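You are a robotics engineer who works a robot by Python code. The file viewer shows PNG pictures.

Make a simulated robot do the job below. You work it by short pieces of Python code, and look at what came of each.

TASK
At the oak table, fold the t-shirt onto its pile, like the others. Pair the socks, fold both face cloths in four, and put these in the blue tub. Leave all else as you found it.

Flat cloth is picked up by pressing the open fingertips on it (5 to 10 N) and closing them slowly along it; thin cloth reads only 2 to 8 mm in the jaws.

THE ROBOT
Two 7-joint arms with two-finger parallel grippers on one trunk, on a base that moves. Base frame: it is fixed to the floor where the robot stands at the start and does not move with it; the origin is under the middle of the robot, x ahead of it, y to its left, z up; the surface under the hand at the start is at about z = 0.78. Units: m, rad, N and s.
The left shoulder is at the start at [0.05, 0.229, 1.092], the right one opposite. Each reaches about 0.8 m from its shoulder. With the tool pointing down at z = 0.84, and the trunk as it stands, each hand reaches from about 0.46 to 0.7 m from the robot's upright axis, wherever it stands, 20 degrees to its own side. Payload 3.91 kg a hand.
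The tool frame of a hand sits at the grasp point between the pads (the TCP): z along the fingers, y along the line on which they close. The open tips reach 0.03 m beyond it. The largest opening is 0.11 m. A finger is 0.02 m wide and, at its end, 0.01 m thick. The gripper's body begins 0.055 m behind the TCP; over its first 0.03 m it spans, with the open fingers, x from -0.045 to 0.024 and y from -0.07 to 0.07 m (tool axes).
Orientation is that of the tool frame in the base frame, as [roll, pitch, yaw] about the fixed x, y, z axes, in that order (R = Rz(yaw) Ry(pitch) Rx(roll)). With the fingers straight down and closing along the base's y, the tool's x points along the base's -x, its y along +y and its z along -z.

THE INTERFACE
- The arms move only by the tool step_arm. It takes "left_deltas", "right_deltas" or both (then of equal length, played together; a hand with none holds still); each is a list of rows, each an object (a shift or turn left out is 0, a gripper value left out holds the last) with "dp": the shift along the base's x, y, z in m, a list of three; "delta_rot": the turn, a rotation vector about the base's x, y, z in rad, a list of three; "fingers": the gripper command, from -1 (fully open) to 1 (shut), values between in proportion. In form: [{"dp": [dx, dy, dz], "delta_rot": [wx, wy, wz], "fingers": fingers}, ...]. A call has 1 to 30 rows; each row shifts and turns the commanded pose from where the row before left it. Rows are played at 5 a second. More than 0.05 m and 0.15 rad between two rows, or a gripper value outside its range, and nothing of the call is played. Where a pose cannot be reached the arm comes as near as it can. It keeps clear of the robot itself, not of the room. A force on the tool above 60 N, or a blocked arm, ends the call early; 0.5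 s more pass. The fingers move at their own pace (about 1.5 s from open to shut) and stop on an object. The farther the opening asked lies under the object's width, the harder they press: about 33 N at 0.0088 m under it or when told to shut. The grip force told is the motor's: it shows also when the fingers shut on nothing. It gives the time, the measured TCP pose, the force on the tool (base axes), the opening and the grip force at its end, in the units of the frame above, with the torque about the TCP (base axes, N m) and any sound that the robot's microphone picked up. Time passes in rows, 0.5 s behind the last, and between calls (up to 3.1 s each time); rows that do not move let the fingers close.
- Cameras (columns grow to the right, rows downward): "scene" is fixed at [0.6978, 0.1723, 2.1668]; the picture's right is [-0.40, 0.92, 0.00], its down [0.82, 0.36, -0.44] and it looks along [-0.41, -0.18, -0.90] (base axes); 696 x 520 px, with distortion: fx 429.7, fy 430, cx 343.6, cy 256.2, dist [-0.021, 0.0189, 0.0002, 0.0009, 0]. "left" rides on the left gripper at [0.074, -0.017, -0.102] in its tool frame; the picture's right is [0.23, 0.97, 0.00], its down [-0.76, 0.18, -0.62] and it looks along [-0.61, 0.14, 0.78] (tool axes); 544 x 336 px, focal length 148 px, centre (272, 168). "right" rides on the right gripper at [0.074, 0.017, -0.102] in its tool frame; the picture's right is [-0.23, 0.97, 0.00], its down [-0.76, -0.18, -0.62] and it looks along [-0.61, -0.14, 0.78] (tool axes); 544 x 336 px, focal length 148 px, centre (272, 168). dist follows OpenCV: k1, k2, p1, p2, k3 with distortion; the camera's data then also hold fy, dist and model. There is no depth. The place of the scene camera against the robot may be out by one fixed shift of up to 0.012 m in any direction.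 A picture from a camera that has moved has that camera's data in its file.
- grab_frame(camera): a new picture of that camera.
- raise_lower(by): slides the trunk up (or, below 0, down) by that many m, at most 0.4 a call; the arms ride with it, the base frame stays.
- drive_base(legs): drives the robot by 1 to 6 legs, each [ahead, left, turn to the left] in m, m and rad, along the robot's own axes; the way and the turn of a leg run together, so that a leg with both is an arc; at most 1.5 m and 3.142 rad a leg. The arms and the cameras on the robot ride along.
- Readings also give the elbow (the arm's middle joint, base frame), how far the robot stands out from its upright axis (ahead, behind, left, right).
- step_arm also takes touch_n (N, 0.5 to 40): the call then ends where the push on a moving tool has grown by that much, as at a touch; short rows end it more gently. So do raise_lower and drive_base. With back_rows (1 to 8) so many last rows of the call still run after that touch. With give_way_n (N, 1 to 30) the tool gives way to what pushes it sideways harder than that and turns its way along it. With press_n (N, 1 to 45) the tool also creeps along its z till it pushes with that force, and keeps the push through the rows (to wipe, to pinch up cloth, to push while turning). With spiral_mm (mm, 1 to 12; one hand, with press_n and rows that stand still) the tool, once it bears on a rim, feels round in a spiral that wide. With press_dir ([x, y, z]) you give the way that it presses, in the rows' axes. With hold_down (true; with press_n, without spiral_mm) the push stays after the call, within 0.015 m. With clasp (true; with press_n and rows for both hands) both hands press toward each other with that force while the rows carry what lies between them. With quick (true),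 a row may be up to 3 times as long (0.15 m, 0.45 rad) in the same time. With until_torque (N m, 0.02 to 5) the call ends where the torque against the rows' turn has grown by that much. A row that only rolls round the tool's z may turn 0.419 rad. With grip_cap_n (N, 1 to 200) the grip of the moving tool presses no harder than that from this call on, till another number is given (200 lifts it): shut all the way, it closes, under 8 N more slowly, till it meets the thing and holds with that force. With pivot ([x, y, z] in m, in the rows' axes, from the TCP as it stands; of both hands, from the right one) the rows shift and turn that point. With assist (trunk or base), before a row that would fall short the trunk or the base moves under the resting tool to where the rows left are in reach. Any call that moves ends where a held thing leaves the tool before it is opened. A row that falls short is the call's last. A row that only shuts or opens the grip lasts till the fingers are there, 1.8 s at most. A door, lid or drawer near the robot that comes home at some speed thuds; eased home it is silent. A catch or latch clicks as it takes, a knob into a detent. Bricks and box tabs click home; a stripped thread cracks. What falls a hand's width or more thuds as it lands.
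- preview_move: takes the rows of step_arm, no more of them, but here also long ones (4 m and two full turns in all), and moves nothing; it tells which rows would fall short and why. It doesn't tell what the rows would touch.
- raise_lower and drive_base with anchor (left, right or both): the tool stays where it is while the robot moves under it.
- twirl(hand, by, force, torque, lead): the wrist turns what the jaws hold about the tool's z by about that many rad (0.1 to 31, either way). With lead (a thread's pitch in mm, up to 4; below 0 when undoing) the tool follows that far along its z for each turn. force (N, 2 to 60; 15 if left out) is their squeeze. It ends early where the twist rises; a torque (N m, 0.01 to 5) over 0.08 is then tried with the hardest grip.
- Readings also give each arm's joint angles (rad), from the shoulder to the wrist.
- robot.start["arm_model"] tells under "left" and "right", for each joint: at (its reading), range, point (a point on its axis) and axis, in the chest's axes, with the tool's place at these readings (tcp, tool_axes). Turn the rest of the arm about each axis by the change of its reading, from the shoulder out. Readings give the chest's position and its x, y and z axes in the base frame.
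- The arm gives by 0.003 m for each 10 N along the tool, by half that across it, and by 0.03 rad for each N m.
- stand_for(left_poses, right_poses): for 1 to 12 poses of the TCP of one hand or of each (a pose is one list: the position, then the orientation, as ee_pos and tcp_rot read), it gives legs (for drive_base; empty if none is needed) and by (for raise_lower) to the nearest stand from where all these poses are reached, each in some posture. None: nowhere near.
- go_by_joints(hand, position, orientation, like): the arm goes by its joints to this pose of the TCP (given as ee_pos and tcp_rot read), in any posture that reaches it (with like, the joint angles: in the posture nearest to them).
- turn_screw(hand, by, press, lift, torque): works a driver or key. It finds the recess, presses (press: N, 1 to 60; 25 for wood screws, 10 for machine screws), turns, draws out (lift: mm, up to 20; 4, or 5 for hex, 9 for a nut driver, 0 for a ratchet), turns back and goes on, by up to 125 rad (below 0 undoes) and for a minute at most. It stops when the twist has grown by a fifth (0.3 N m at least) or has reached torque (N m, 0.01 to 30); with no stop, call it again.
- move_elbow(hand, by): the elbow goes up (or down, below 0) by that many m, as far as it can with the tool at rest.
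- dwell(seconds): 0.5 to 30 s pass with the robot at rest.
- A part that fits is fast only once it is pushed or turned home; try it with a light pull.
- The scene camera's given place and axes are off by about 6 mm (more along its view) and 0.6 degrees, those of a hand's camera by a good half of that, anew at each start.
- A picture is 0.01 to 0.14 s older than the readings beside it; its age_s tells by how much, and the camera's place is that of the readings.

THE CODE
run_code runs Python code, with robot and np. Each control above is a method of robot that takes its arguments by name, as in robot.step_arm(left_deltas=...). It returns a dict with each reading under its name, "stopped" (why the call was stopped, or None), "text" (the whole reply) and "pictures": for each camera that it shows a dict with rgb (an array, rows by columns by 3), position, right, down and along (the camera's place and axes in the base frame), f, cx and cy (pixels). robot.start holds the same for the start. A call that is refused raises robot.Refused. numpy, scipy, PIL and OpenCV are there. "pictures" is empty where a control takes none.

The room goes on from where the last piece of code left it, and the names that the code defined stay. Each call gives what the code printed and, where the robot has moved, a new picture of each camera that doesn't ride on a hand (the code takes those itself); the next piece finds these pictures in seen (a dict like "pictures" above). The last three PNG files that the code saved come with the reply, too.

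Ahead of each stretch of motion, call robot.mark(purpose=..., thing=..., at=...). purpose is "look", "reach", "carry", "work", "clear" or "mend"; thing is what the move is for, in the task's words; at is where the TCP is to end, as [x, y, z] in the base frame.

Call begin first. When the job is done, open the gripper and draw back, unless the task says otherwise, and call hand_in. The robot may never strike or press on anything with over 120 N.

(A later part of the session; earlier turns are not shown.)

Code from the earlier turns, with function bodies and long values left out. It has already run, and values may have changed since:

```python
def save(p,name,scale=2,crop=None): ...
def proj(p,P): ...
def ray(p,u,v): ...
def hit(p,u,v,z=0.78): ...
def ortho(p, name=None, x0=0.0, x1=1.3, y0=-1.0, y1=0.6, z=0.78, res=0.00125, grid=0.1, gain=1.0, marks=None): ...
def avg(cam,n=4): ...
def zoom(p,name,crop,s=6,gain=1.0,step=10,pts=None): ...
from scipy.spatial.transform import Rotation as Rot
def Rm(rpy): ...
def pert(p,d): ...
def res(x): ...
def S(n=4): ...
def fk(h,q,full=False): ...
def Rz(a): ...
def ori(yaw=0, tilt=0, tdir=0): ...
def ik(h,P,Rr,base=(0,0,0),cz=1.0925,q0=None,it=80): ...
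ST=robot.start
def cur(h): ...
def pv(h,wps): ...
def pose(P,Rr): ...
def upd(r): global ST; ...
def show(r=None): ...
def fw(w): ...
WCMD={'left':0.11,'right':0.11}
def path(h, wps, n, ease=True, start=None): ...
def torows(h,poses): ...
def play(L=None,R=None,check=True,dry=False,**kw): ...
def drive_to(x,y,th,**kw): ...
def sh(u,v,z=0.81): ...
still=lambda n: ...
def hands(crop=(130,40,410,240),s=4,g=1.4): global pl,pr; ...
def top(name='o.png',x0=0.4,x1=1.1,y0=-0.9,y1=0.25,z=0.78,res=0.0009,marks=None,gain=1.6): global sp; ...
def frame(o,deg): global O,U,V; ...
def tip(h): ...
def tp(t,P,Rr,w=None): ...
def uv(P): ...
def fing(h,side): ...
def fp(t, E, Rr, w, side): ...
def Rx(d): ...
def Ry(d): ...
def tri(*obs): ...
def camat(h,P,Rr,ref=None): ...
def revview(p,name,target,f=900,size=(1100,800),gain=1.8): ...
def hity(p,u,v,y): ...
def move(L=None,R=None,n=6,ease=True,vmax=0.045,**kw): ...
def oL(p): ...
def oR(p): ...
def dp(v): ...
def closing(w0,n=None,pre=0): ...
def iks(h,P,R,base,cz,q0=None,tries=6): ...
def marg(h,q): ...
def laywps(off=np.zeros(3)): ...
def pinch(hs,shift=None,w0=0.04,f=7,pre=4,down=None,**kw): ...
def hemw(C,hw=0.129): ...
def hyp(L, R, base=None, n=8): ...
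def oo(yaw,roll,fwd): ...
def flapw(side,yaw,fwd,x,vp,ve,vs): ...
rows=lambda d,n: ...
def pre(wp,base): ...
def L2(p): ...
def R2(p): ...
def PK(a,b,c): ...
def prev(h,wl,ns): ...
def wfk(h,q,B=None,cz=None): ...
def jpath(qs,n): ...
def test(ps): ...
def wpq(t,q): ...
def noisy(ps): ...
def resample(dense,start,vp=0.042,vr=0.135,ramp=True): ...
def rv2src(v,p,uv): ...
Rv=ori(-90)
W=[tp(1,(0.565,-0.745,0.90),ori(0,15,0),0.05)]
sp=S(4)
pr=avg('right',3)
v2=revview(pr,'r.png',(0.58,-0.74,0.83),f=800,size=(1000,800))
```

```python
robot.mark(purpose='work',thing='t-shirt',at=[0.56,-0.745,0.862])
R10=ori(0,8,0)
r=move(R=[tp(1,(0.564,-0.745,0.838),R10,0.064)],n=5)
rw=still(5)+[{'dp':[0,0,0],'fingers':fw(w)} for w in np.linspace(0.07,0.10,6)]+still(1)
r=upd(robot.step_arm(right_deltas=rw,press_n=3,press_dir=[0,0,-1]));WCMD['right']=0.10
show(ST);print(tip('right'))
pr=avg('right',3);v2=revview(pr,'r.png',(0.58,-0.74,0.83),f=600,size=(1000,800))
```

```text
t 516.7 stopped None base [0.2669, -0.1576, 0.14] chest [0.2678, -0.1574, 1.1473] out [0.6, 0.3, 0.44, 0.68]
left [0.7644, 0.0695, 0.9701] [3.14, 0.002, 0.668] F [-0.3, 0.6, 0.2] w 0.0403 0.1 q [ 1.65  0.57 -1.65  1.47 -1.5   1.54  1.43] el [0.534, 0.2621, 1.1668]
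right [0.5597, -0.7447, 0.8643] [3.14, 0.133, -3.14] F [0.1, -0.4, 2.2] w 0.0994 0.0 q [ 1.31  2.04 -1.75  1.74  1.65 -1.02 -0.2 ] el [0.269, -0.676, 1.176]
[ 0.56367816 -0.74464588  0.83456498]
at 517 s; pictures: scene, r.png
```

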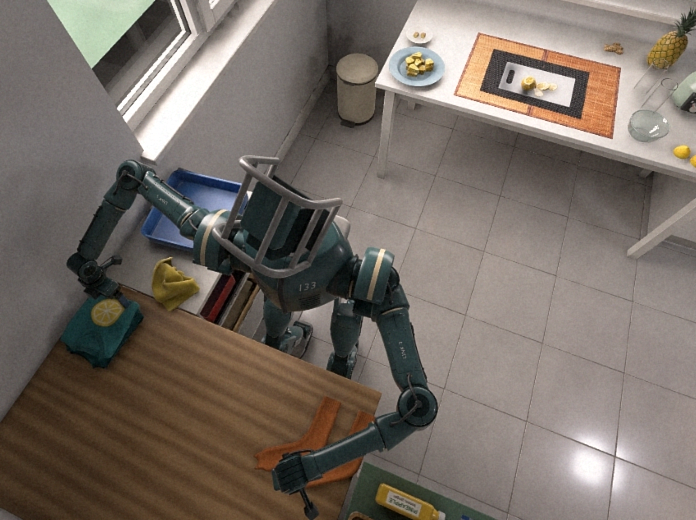

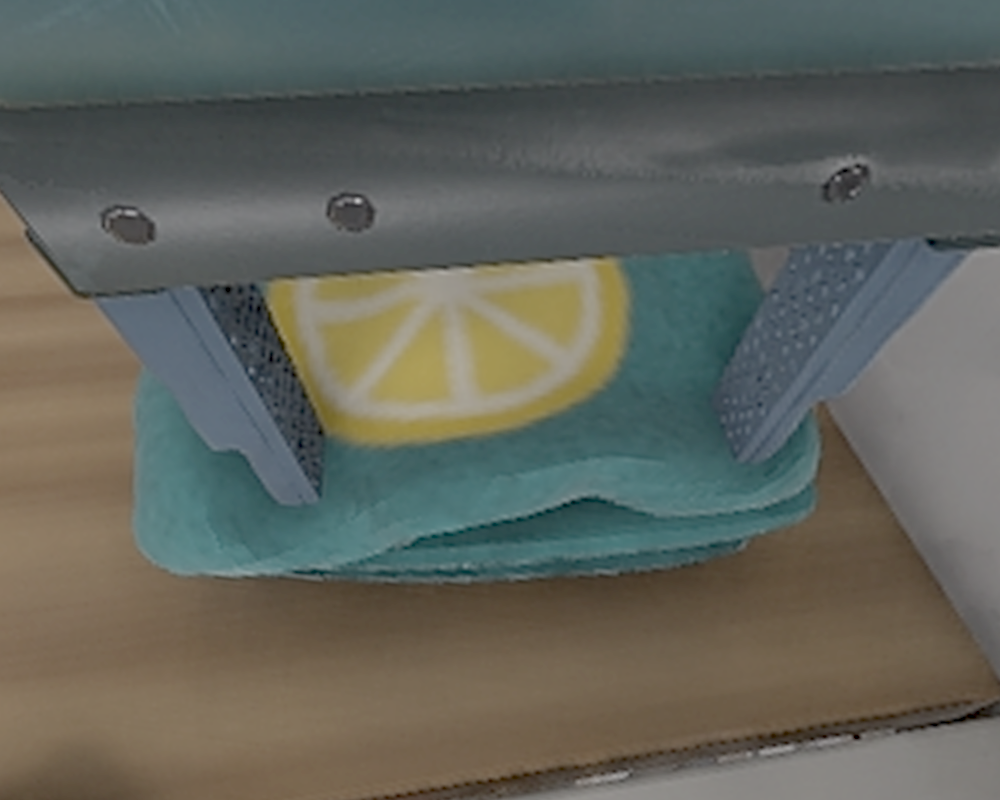

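```python
pl=avg('left',4)
ortho(pl,'l.png',x0=0.45,x1=0.9,y0=-0.15,y1=0.28,z=0.783,res=0.0005,grid=0.05,gain=1.6)
sp=S(4);ortho(sp,'o.png',x0=0.45,x1=0.9,y0=-0.15,y1=0.28,z=0.783,res=0.0005,grid=0.05,gain=1.6)
for base in ((0.267,-0.158,0.14),(0.25,-0.05,0.14),(0.22,0.0,0.17),(0.2,0.08,0.1)):
    for nm,(Lw,Rw) in {'Lfoot':([tp(0,(0.765,0.085,0.90),ori(218)),tp(0,(0.765,0.085,0.783),ori(218)),tp(0,(0.768,-0.03,0.783),ori(218))],[tp(0,(0.56,-0.3,0.9),ori(45)),tp(0,(0.56,0.168,0.783),ori(90,15,90)),tp(0,(0.56,0.053,0.783),ori(90,15,90))])}.items():
        print(base,nm,hyp(Lw,Rw,base)[:300])
```

```text
(0.267, -0.158, 0.14) Lfoot right hand would fall short: row 1, 2 (row 1: joint 4 at its end (1 is at the shoulder); short by 0.163 m and 0.279 rad; another posture of the arm reaches the last pose; with assist the robot looks for a place from which the rows are in reach)
(0.25, -0.05, 0.14) Lfoot every row is in reach
(0.22, 0.0, 0.17) Lfoot left hand would fall short: row 3 (row 3: joint 2 at its end (1 is at the shoulder); short by 0.014 m and 0.0 rad; the last pose is in reach with the trunk moved by -0.05 m; with assist the robot looks for a place from which the rows are in reach)
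(0.2, 0.08, 0.1) Lfoot left hand would fall short: row 3 (row 3: joint 2 at its end (1 is at the shoulder); short by 0.087 m and 0.0 rad; no clear posture reaches the last pose from here; it does with the base 0.071 m ahead and -0.071 to the left; with assist the robot looks for a place from which the rows are in reach)
at 517 s; pictures: scene, l.png, o.png
```

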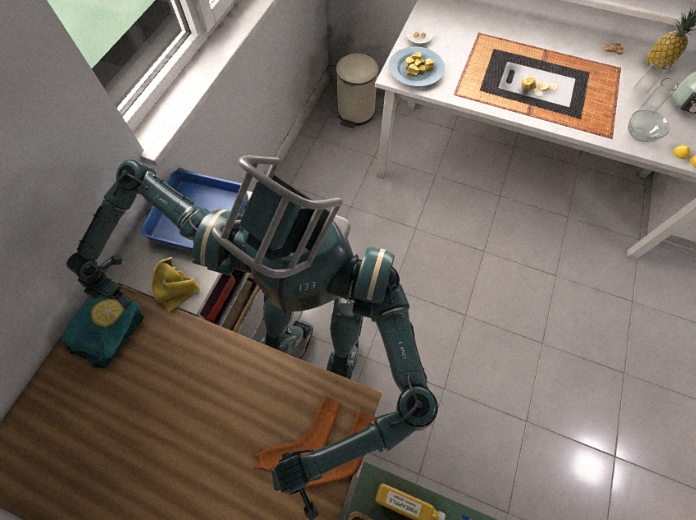

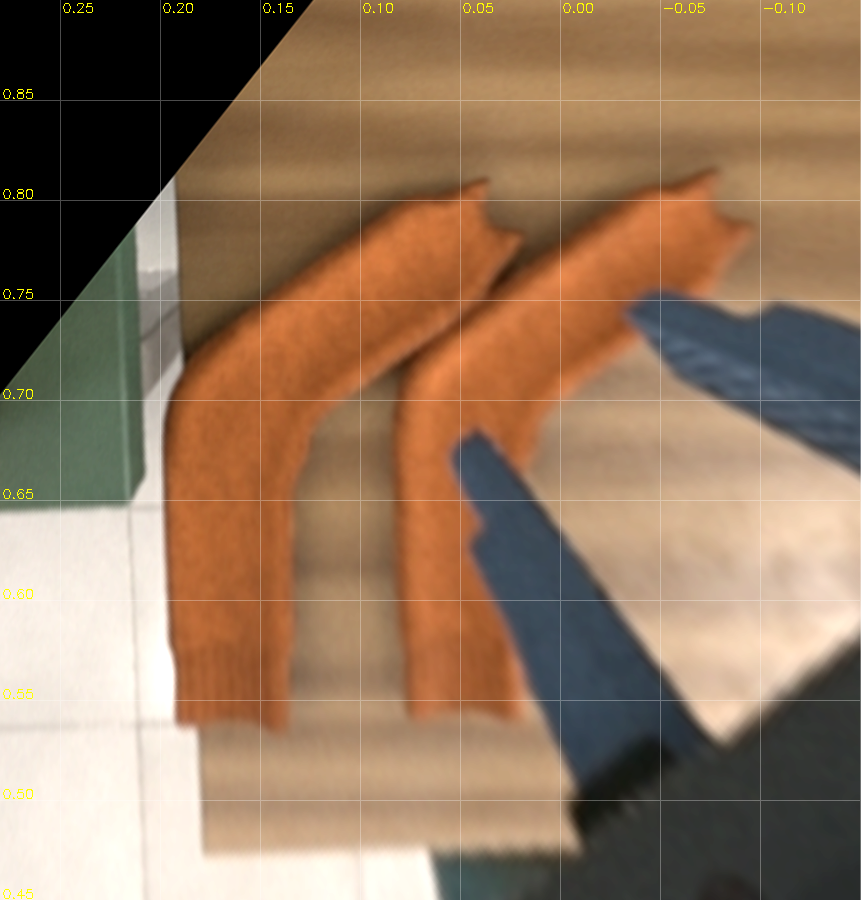

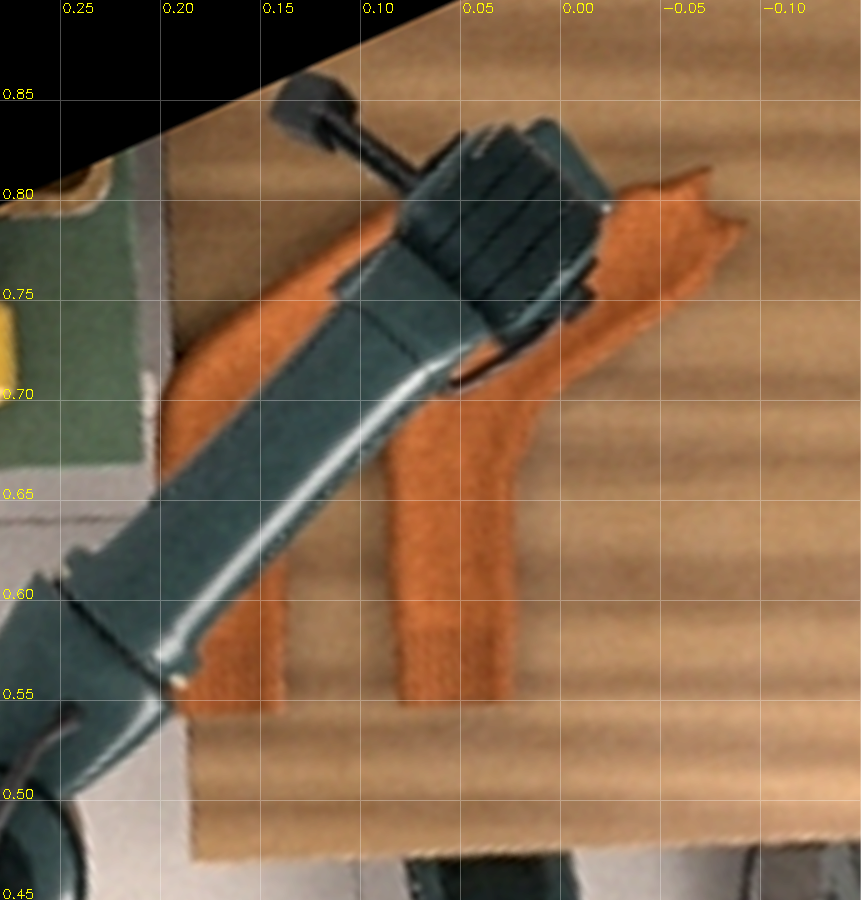

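```python
def both(L,R,n=20):
    a={}
    for h,W in(('left',L),('right',R)):
        if W is not None: a[h+'_deltas']=torows(h,path(h,W,n,False))[0]
    return robot.preview_move(**a)['text']
for tl,td in ((15,90),(25,90),(30,90),(35,90)):
    Rw=[tp(0.1,(0.575,-0.735,0.92),ori(0,8,0)),tp(0.3,(0.68,-0.45,0.93),ori(30,10,45)),tp(0.5,(0.64,-0.05,0.90),ori(70,tl,td)),tp(0.65,(0.55,0.165,0.783),ori(90,tl,td)),tp(0.8,(0.55,0.1,0.86),ori(90,tl,td)),tp(1,(0.55,0.05,0.787),ori(90,tl,td))]
    Lw=[tp(0.5,(0.765,0.08,0.9),ori(218)),tp(0.65,(0.765,0.085,0.783),ori(218)),tp(0.8,(0.765,0.02,0.86),ori(218)),tp(1,(0.768,-0.03,0.787),ori(218))]
    print(tl,both(Lw,Rw,20)[:330])
```

```text
15 right hand would fall short: row 13 (row 13: joint 2 at its end (1 is at the shoulder); short by 0.016 m and 0.035 rad; another posture of the arm reaches the last pose; with assist the robot looks for a place from which the rows are in reach)
25 every row is in reach
30 every row is in reach
35 every row is in reach
at 517 s; pictures: scene
```

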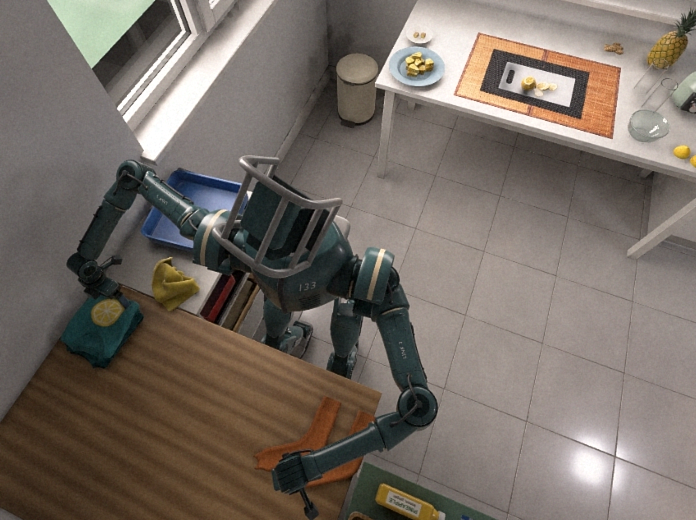

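```python
robot.mark(purpose='reach',thing='socks',at=[0.55,0.15,0.85])
RS=ori(90,25,90);LS=ori(214.4);fd=np.array([0.565,-0.825,0])
Rw=[tp(0.13,(0.567,-0.74,0.895),ori(0,8,0),0.10),tp(0.45,(0.67,-0.42,0.93),ori(35,10,45),0.06),tp(0.75,(0.62,0.0,0.89),ori(75,22,90),0.036),tp(1,(0.553,0.168,0.822),RS,0.036)]
Lw=[tp(0.5,tip('left'),cur('left')[1],0.04),fp(1,(0.767,0.070,0.822),LS,0.036,-fd)]
r=move(L=Lw,R=Rw,n=24,vmax=0.049)
show(ST)
sp=S(4);zoom(sp,'s.png',(50,260,160,385),9,1.7)
pl=avg('left',3);pr=avg('right',3)
ortho(pl,'l.png',x0=0.65,x1=0.88,y0=-0.1,y1=0.2,z=0.784,res=0.0003,grid=0.02,gain=1.6)
ortho(pr,'r.png',x0=0.45,x1=0.7,y0=0,y1=0.25,z=0.784,res=0.0003,grid=0.02,gain=1.6)
```

```text
t 526.7 stopped None base [0.2669, -0.1576, 0.14] chest [0.2678, -0.1575, 1.1476] out [0.62, 0.3, 0.42, 0.3]
left [0.7769, 0.0555, 0.8523] [-3.14, 0.0, 0.599] F [-0.2, 0.5, 0.2] w 0.0372 0.1 q [ 1.45  0.48 -1.72  1.34 -1.63  1.35  1.34] el [0.548, 0.2378, 1.1111]
right [0.5531, 0.155, 0.8499] [-3.14, 0.441, -1.575] F [-0.2, -0.5, 0.2] w 0.0359 0.0 q [ 1.19 -0.33 -1.64  1.29  1.11 -1.1   0.24] el [0.5961, -0.2229, 1.0398]
at 527 s; pictures: scene, s.png, l.png, r.png
```

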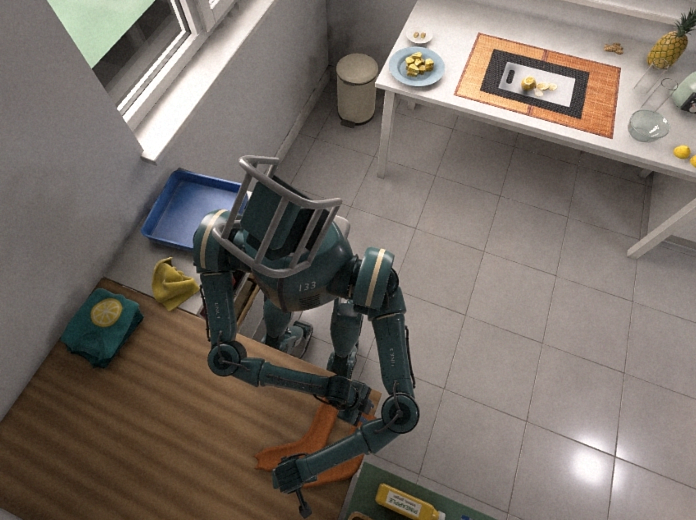

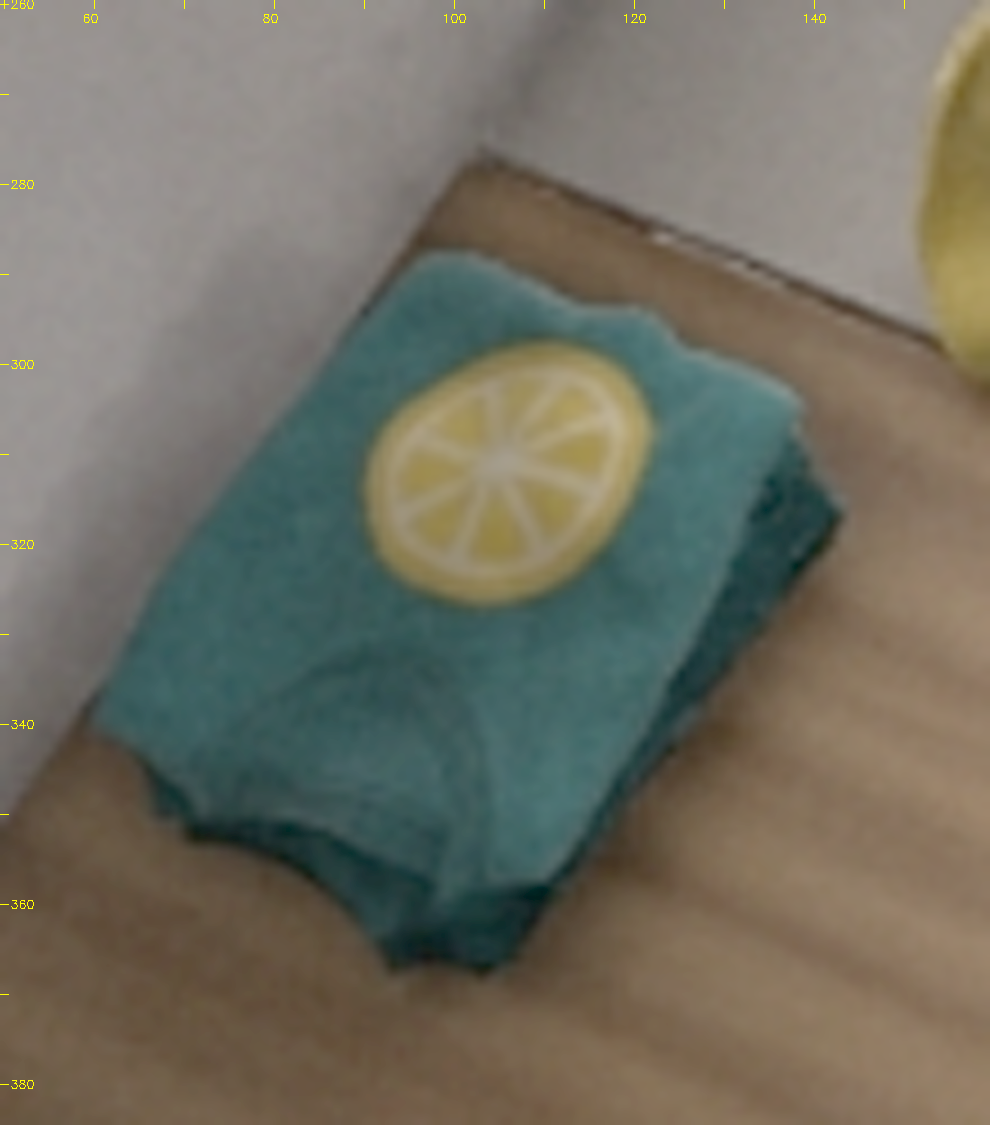

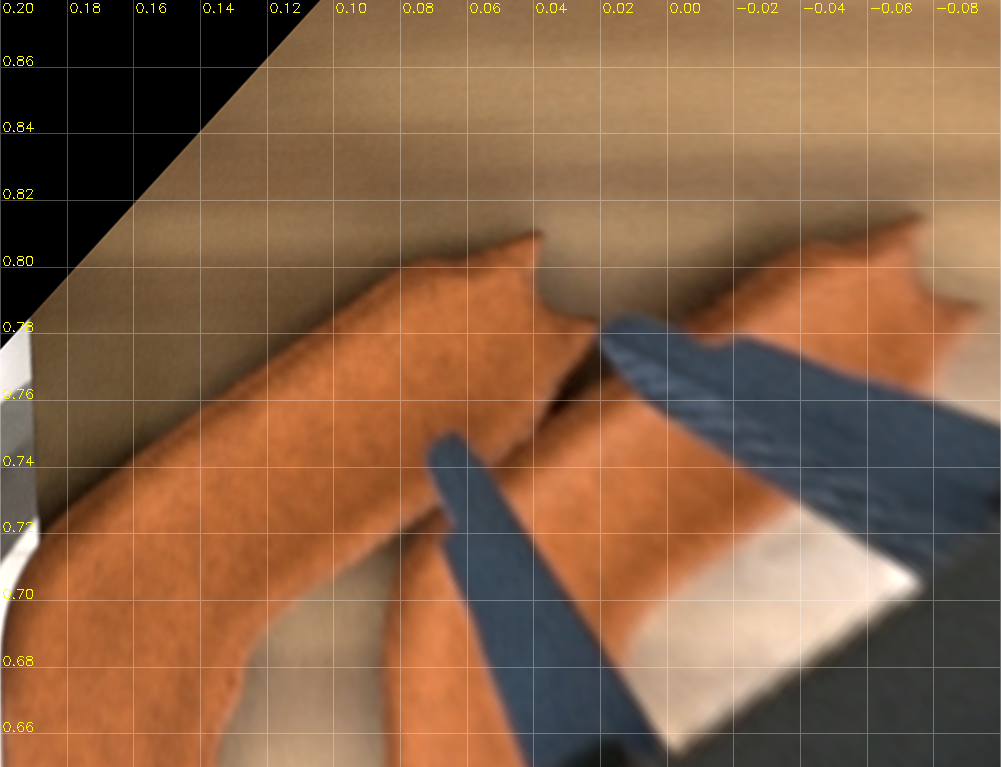

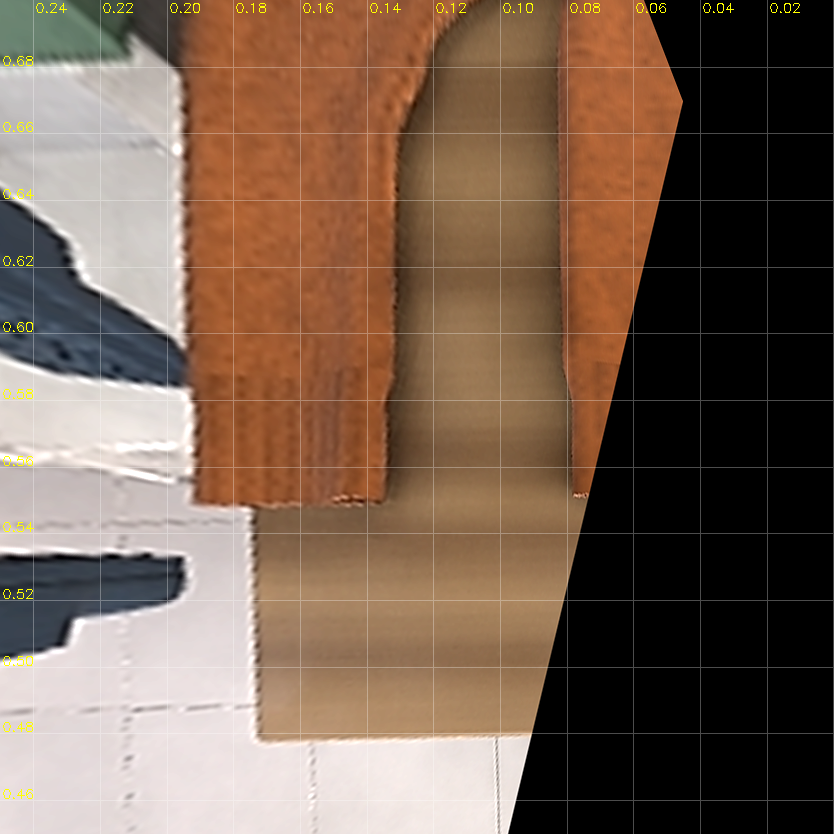

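```python
robot.mark(purpose='reach',thing='socks',at=[0.575,0.156,0.812])
r=move(L=[fp(1,(0.767,0.070,0.7865),LS,0.036,-fd)],R=[tp(1,(0.559,0.168,0.7905),RS,0.036)],n=4)
r=pinch(['left','right'],shift={'left':-fd*0.016,'right':[0.016,0,0]},w0=0.036,f=7,pre=3,press_dir=[0,0,-1])
show(ST);print(tip('left'),tip('right'))
hands()
```

```text
t 530.4 stopped None base [0.2669, -0.1576, 0.14] chest [0.2671, -0.1582, 1.1476] out [0.61, 0.3, 0.43, 0.3]
left [0.769, 0.067, 0.8131] [3.135, 0.0, 0.599] F [0.3, -1.1, 7.4] w 0.0031 33.0 q [ 1.38  0.5  -1.74  1.33 -1.67  1.27  1.32] el [0.5411, 0.244, 1.0909]
right [0.5748, 0.1559, 0.8125] [3.14, 0.437, -1.569] F [-0.4, -1.1, 8.0] w 0.0031 33.3 q [ 1.13 -0.34 -1.66  1.16  1.12 -1.03  0.11] el [0.5871, -0.2221, 1.0239]
[0.76911151 0.06683666 0.78310065] [0.57472941 0.16859658 0.78531927]
at 531 s; pictures: scene, l.png, r.png
```

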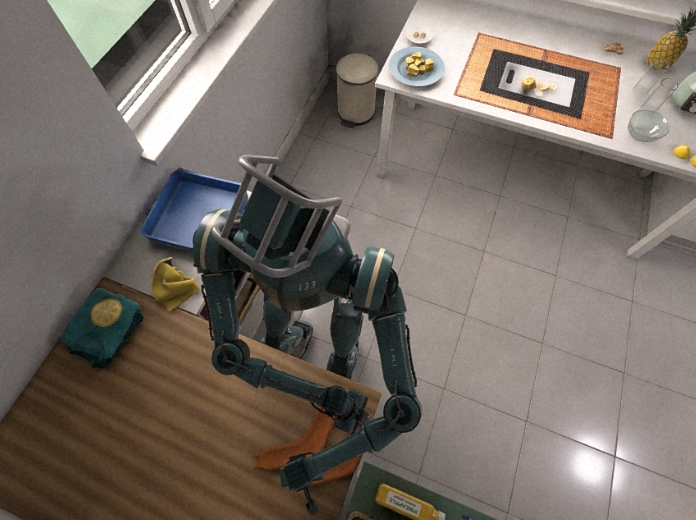

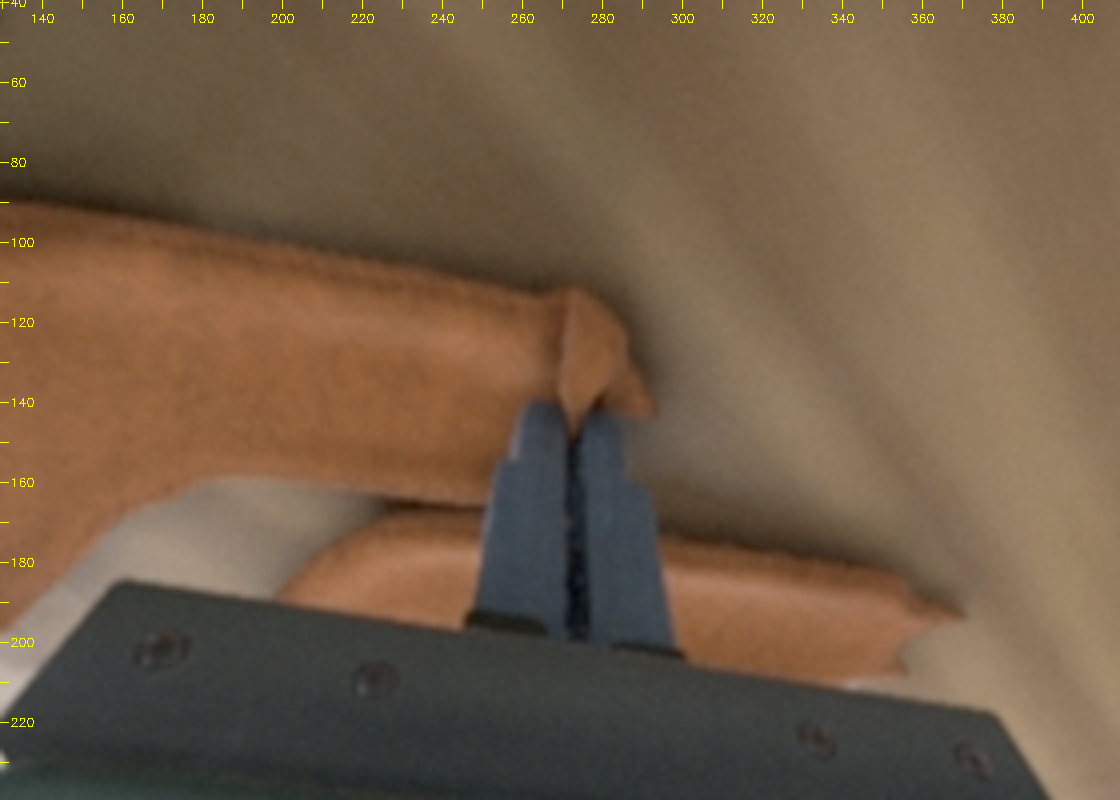

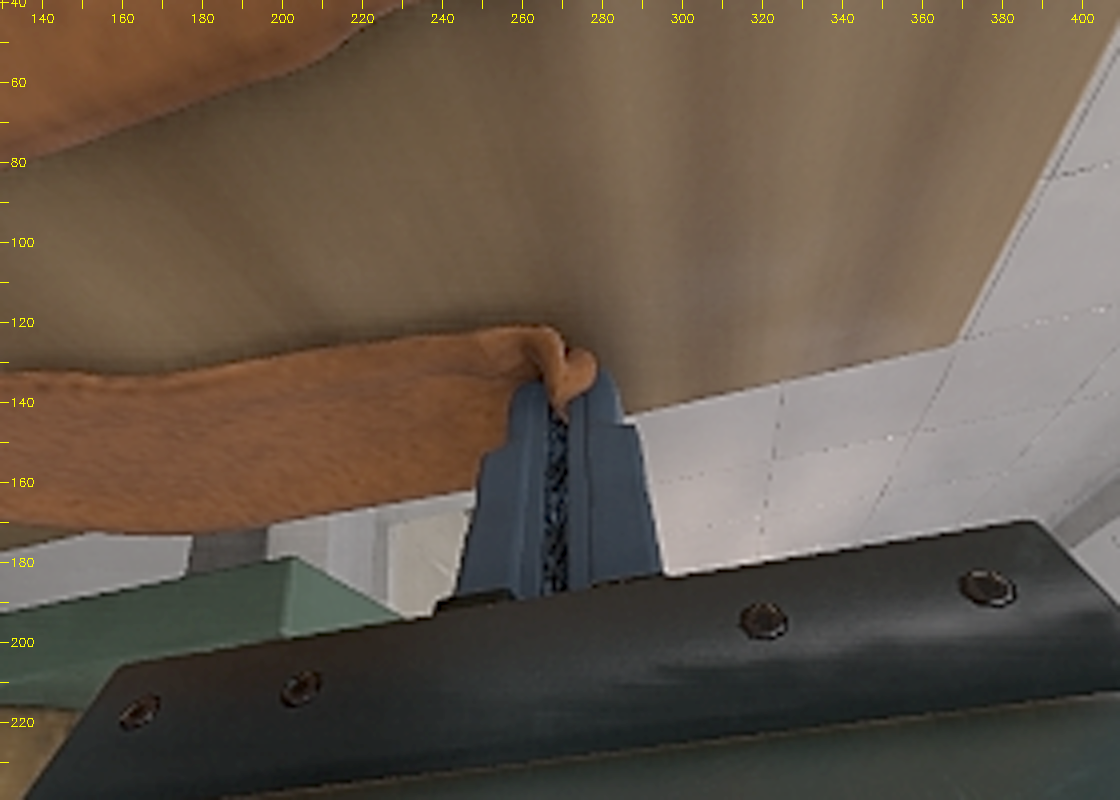

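```python
robot.mark(purpose='carry',thing='socks',at=[0.579,0.041,0.82])
tl_,tr_=tip('left'),tip('right')
Dl=[(0.25,(0.001,-0.012,0.042)),(0.5,(0.002,-0.055,0.052)),(0.75,(0.003,-0.095,0.035)),(1,(0.004,-0.115,0.008))]
r=move(L=[tp(t,tl_+d,LS) for t,d in Dl],R=[tp(t,tr_+d,RS) for t,d in Dl],n=10)
show(ST)
pl=avg('left',3);pr=avg('right',3)
ortho(pl,'l.png',x0=0.5,x1=0.88,y0=-0.12,y1=0.2,z=0.786,res=0.0004,grid=0.02,gain=1.6)
ortho(pr,'r.png',x0=0.5,x1=0.88,y0=-0.12,y1=0.2,z=0.786,res=0.0004,grid=0.02,gain=1.6)
sp=S(4);ortho(sp,'o.png',x0=0.5,x1=0.88,y0=-0.12,y1=0.2,z=0.786,res=0.0004,grid=0.02,gain=1.6)
```

```text
t 533.1 stopped None base [0.2669, -0.1576, 0.14] chest [0.2677, -0.1575, 1.1466] out [0.6, 0.3, 0.34, 0.3]
left [0.7721, -0.0464, 0.8173] [-3.138, 0.0, 0.599] F [-0.2, 0.9, 0.6] w 0.0031 33.6 q [ 1.38  0.23 -1.73  1.23 -1.69  1.32  1.5 ] el [0.5759, 0.1672, 1.085]
right [0.5796, 0.0393, 0.8165] [3.14, 0.437, -1.569] F [0.0, -0.5, 1.0] w 0.0031 32.8 q [ 1.15  0.06 -1.67  1.68  1.04 -1.07  0.25] el [0.629, -0.3358, 1.0189]
at 533 s; pictures: scene, l.png, r.png, o.png
```

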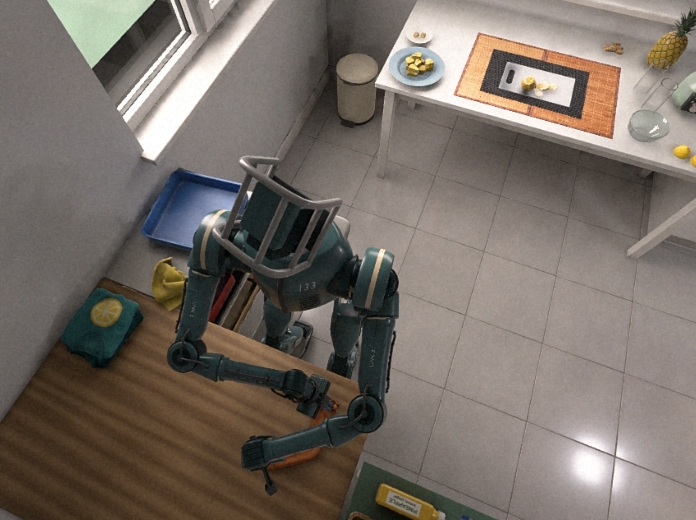

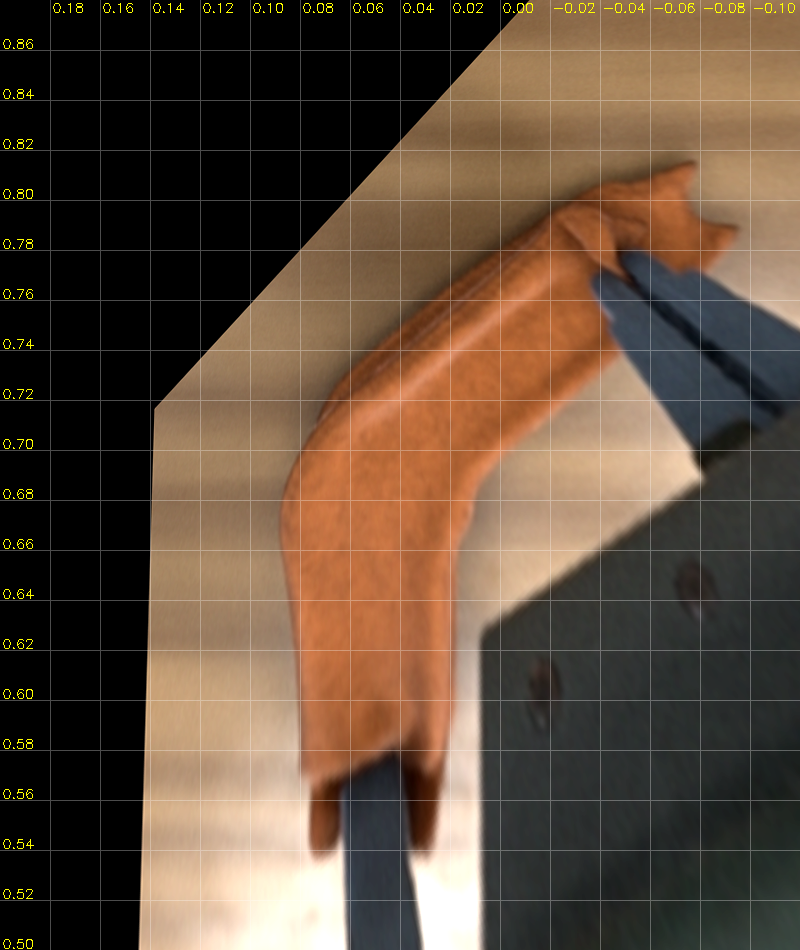

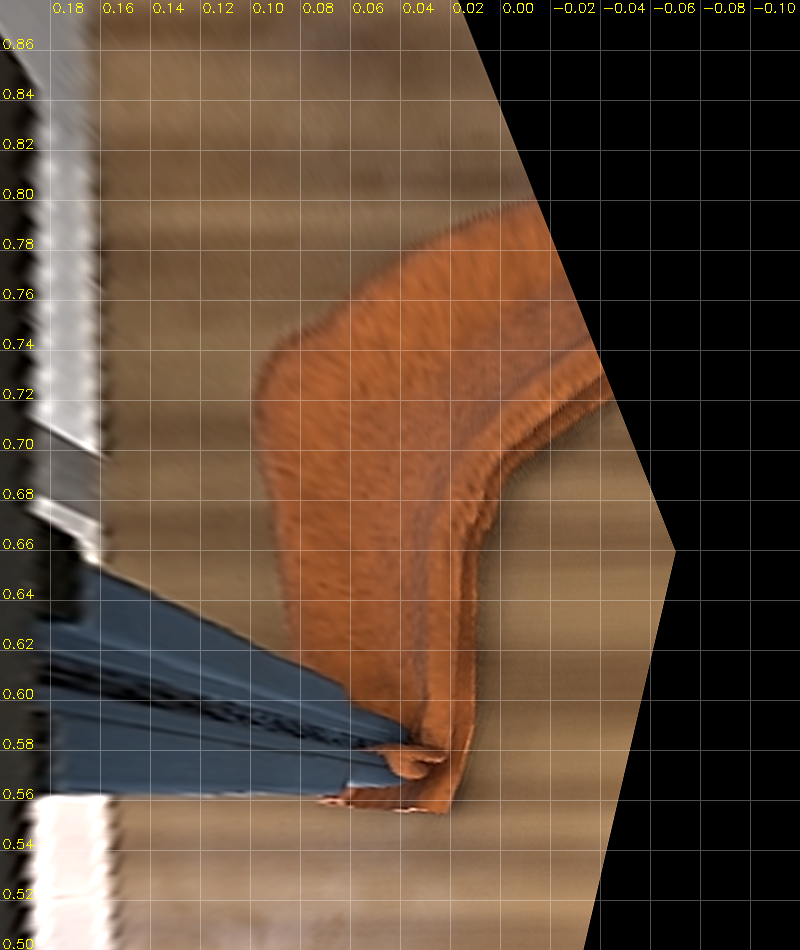

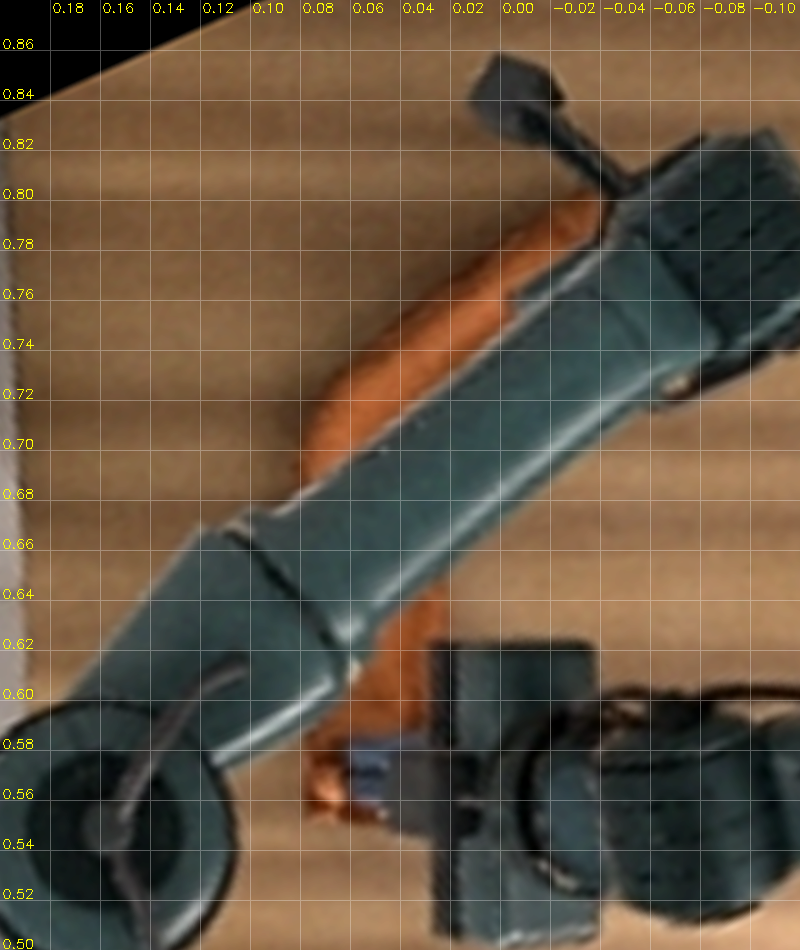

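```python
robot.mark(purpose='clear',thing='socks',at=[0.90,0.03,0.98])
fl=fing('left',-fd);fr=fing('right',[1,0,0]);print(fl,fr)
Lw=[fp(0.35,fl+[0,0,0.001],LS,0.036,-fd),fp(0.5,fl+fd*0.02+[0,0,0.018],LS,0.036,-fd),tp(1,(0.92,0.02,0.95),ori(190,35,0),0.036)]
Rw=[fp(0.2,fr+[0,0,0.004],RS,0.02,[1,0,0]),fp(0.45,fr+[0.002,0,0.005],RS,0.04,[1,0,0]),fp(0.7,fr+[0.002,0,0.0],RS,0.04,[1,0,0]),fp(1,fr+[0.002,0,0.0],RS,0.04,[1,0,0])]
r=move(L=Lw,R=Rw,n=12,ease=False)
show(ST)
pl=avg('left',3);pr=avg('right',3)
zoom(pr,'r.png',(130,40,410,240),4,1.4)
ortho(pl,'l.png',x0=0.5,x1=1.2,y0=-0.25,y1=0.25,z=0.786,res=0.0006,grid=0.05,gain=1.6)
```

```text
[ 0.77116532 -0.04503085  0.78730576] [0.58107941 0.05200041 0.78931704]
t 536.8 stopped None base [0.2669, -0.1576, 0.14] chest [0.2677, -0.1574, 1.1461] out [0.68, 0.3, 0.39, 0.3]
left [0.9027, 0.0197, 0.9752] [3.017, -0.604, 0.214] F [0.0, 1.2, 0.3] w 0.0343 0.1 q [ 1.64  0.38 -1.74  1.3  -1.95  1.04  1.1 ] el [0.5649, 0.2121, 1.1639]
right [0.563, 0.0399, 0.8172] [-3.14, 0.433, -1.574] F [-0.4, -0.5, 0.1] w 0.0403 0.2 q [ 1.14  0.04 -1.68  1.72  1.   -1.1   0.32] el [0.6271, -0.3319, 1.0161]
at 537 s; pictures: scene, r.png, l.png
```

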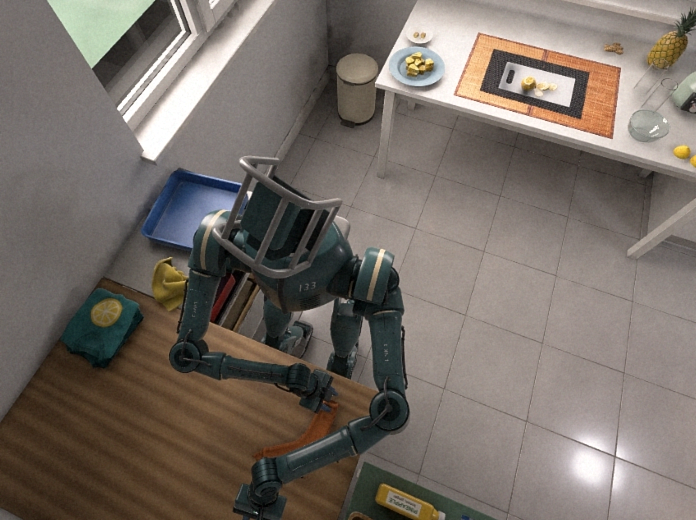

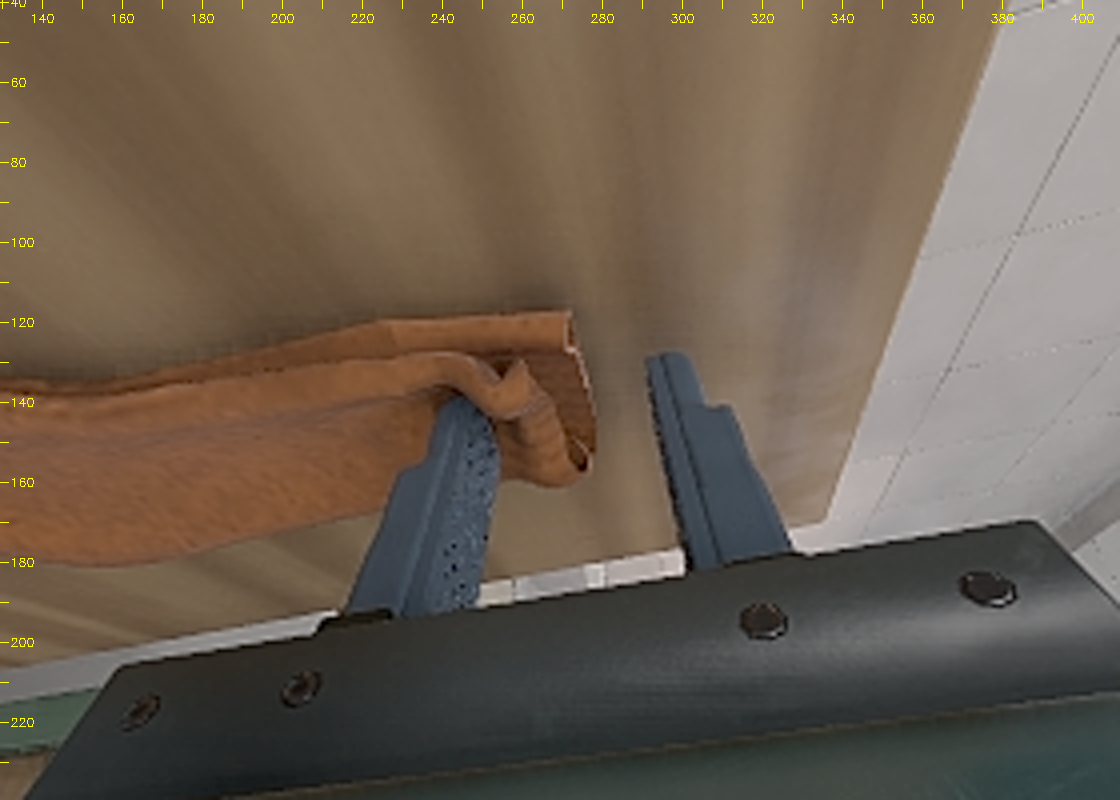

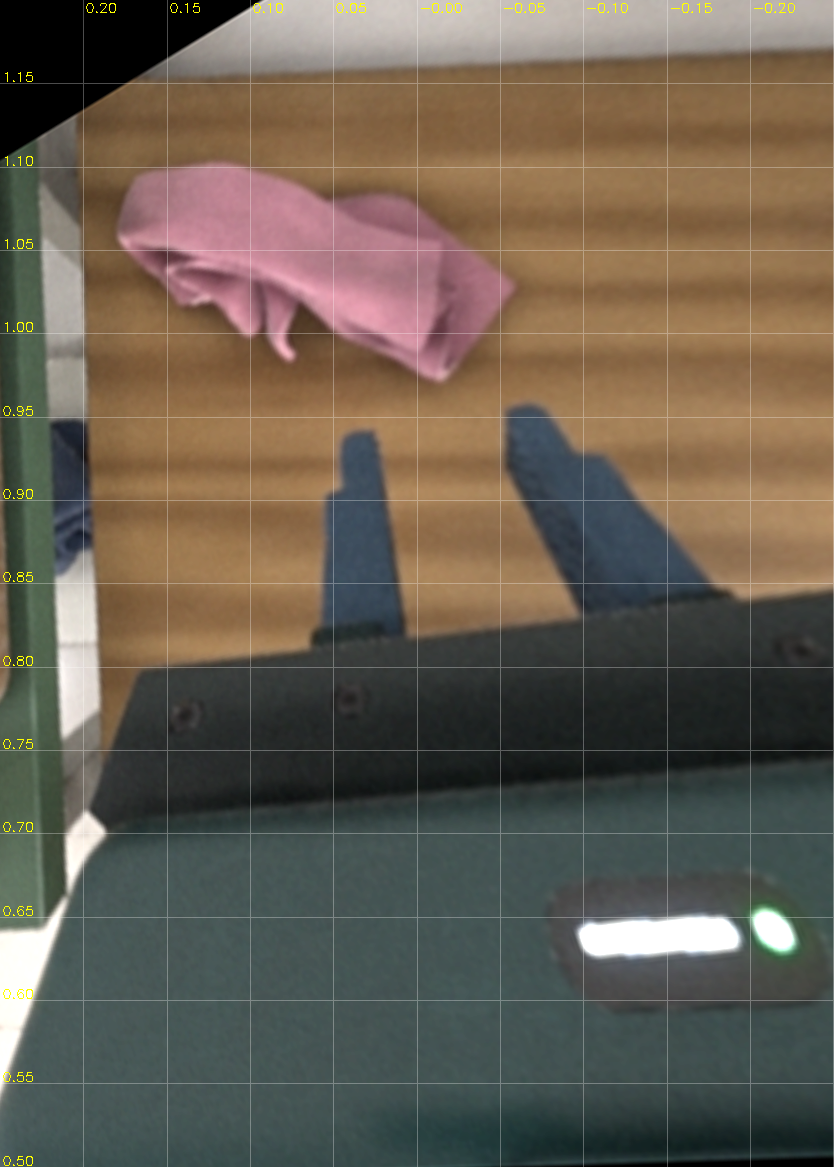

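```python
robot.mark(purpose='work',thing='socks',at=[0.77,-0.06,0.825])
r=pinch(['right'],shift=[0.017,0,0],w0=0.04,f=7,pre=3,press_dir=[0,0,-1])
show(ST);t0=tip('right');print(t0)
u2=fd;wv=np.cross([0,0,1],u2)
def sockR(a,back):
    Q=Rz(np.radians(a));ax=Q@np.array([0,1.,0])
    return Rot.from_rotvec(ax*np.radians(back)).as_matrix()@Q@RS
print(np.round(sockR(-55.6,30)[:,2],2))
e=np.array([0.771,-0.044,0.803])
def sk(s,z): return [t0[0]+(e[0]-t0[0])*s,t0[1]+(e[1]-t0[1])*s,z]
W=[tp(0.22,sk(0.1,0.83),sockR(-8,-5)),tp(0.45,sk(0.42,0.868),sockR(-26,0)),tp(0.72,sk(0.8,0.85),sockR(-46,15)),tp(1,e,sockR(-55.6,30))]
print(prev('right',[W],[14]))
pr=avg('right',3);zoom(pr,'r.png',(130,40,410,240),4,1.4)
```

```text
t 539.1 stopped None base [0.2669, -0.1576, 0.14] chest [0.2673, -0.1578, 1.1462] out [0.68, 0.3, 0.39, 0.3]
left [0.9023, 0.0192, 0.9754] [3.019, -0.604, 0.214] F [0.1, 1.1, 0.2] w 0.0343 0.1 q [ 1.64  0.38 -1.74  1.3  -1.95  1.04  1.1 ] el [0.5649, 0.2121, 1.1639]
right [0.5793, 0.0406, 0.814] [-3.136, 0.444, -1.567] F [-1.0, -0.5, 7.4] w 0.0034 33.4 q [ 1.14  0.05 -1.67  1.67  1.02 -1.07  0.26] el [0.6272, -0.336, 1.0158]
[0.57941886 0.05348699 0.7869092 ]
[ 0.09  0.61 -0.78]
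every row is in reach
at 539 s; pictures: scene, r.png
```

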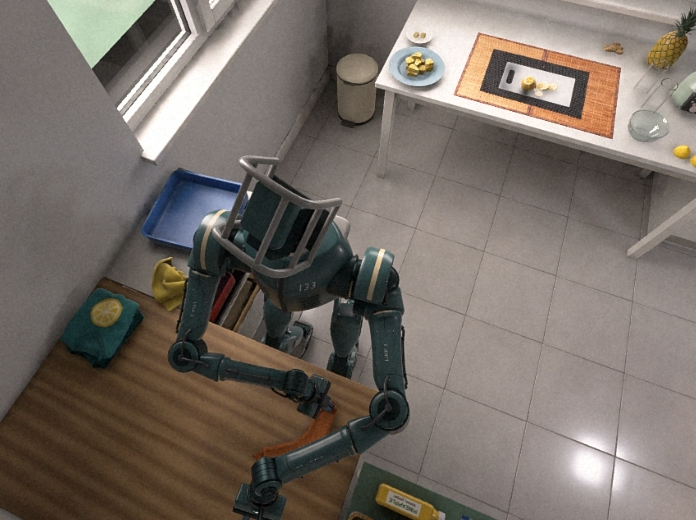

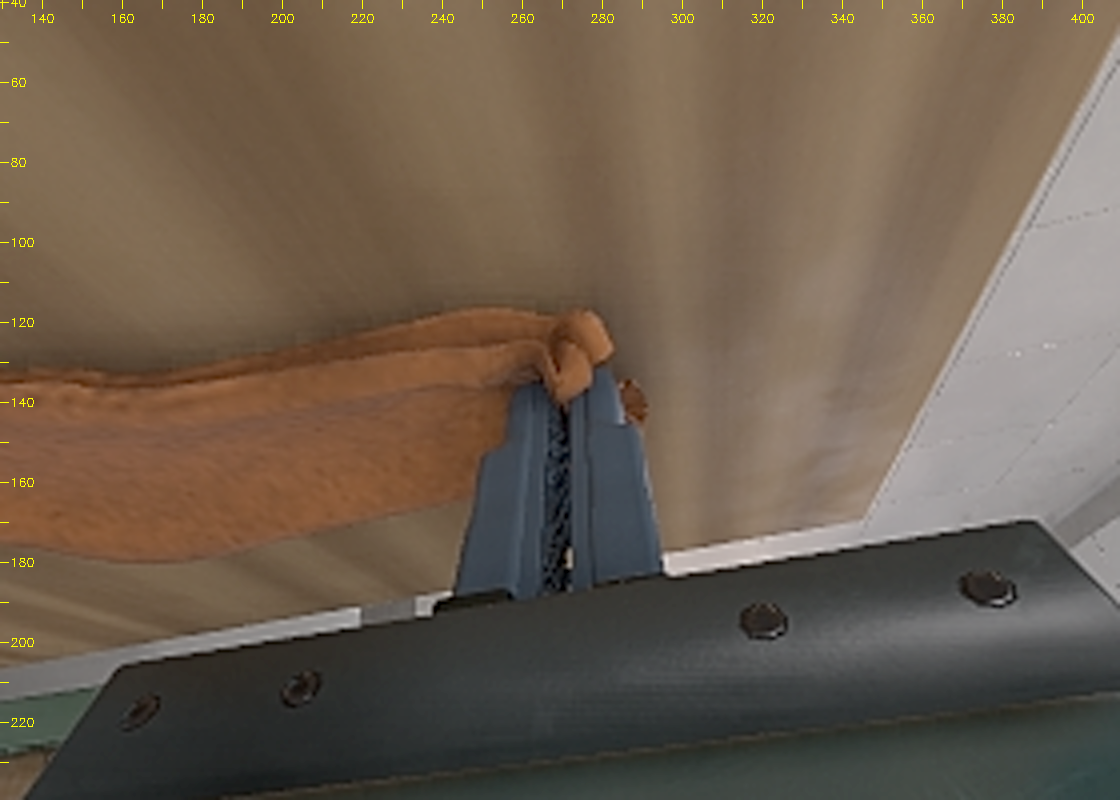

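```python
r=move(R=[tp(1,sk(0.06,0.818),sockR(-5,-4))],n=3)
show(ST)
pr=avg('right',3);zoom(pr,'r.png',(130,40,410,240),4,1.4)
```

```text
t 540.1 stopped None base [0.2669, -0.1576, 0.14] chest [0.2677, -0.1574, 1.1461] out [0.68, 0.3, 0.39, 0.3]
left [0.9027, 0.0198, 0.9749] [3.018, -0.602, 0.215] F [0.1, 1.3, 0.4] w 0.0343 0.0 q [ 1.64  0.38 -1.74  1.3  -1.95  1.04  1.1 ] el [0.5649, 0.2121, 1.1639]
right [0.5885, 0.0352, 0.8421] [-3.067, 0.424, -1.635] F [-0.2, -0.3, 0.2] w 0.0034 33.4 q [ 1.19  0.05 -1.65  1.74  0.96 -1.18  0.41] el [0.6339, -0.3349, 1.0301]
at 540 s; pictures: scene, r.png
```

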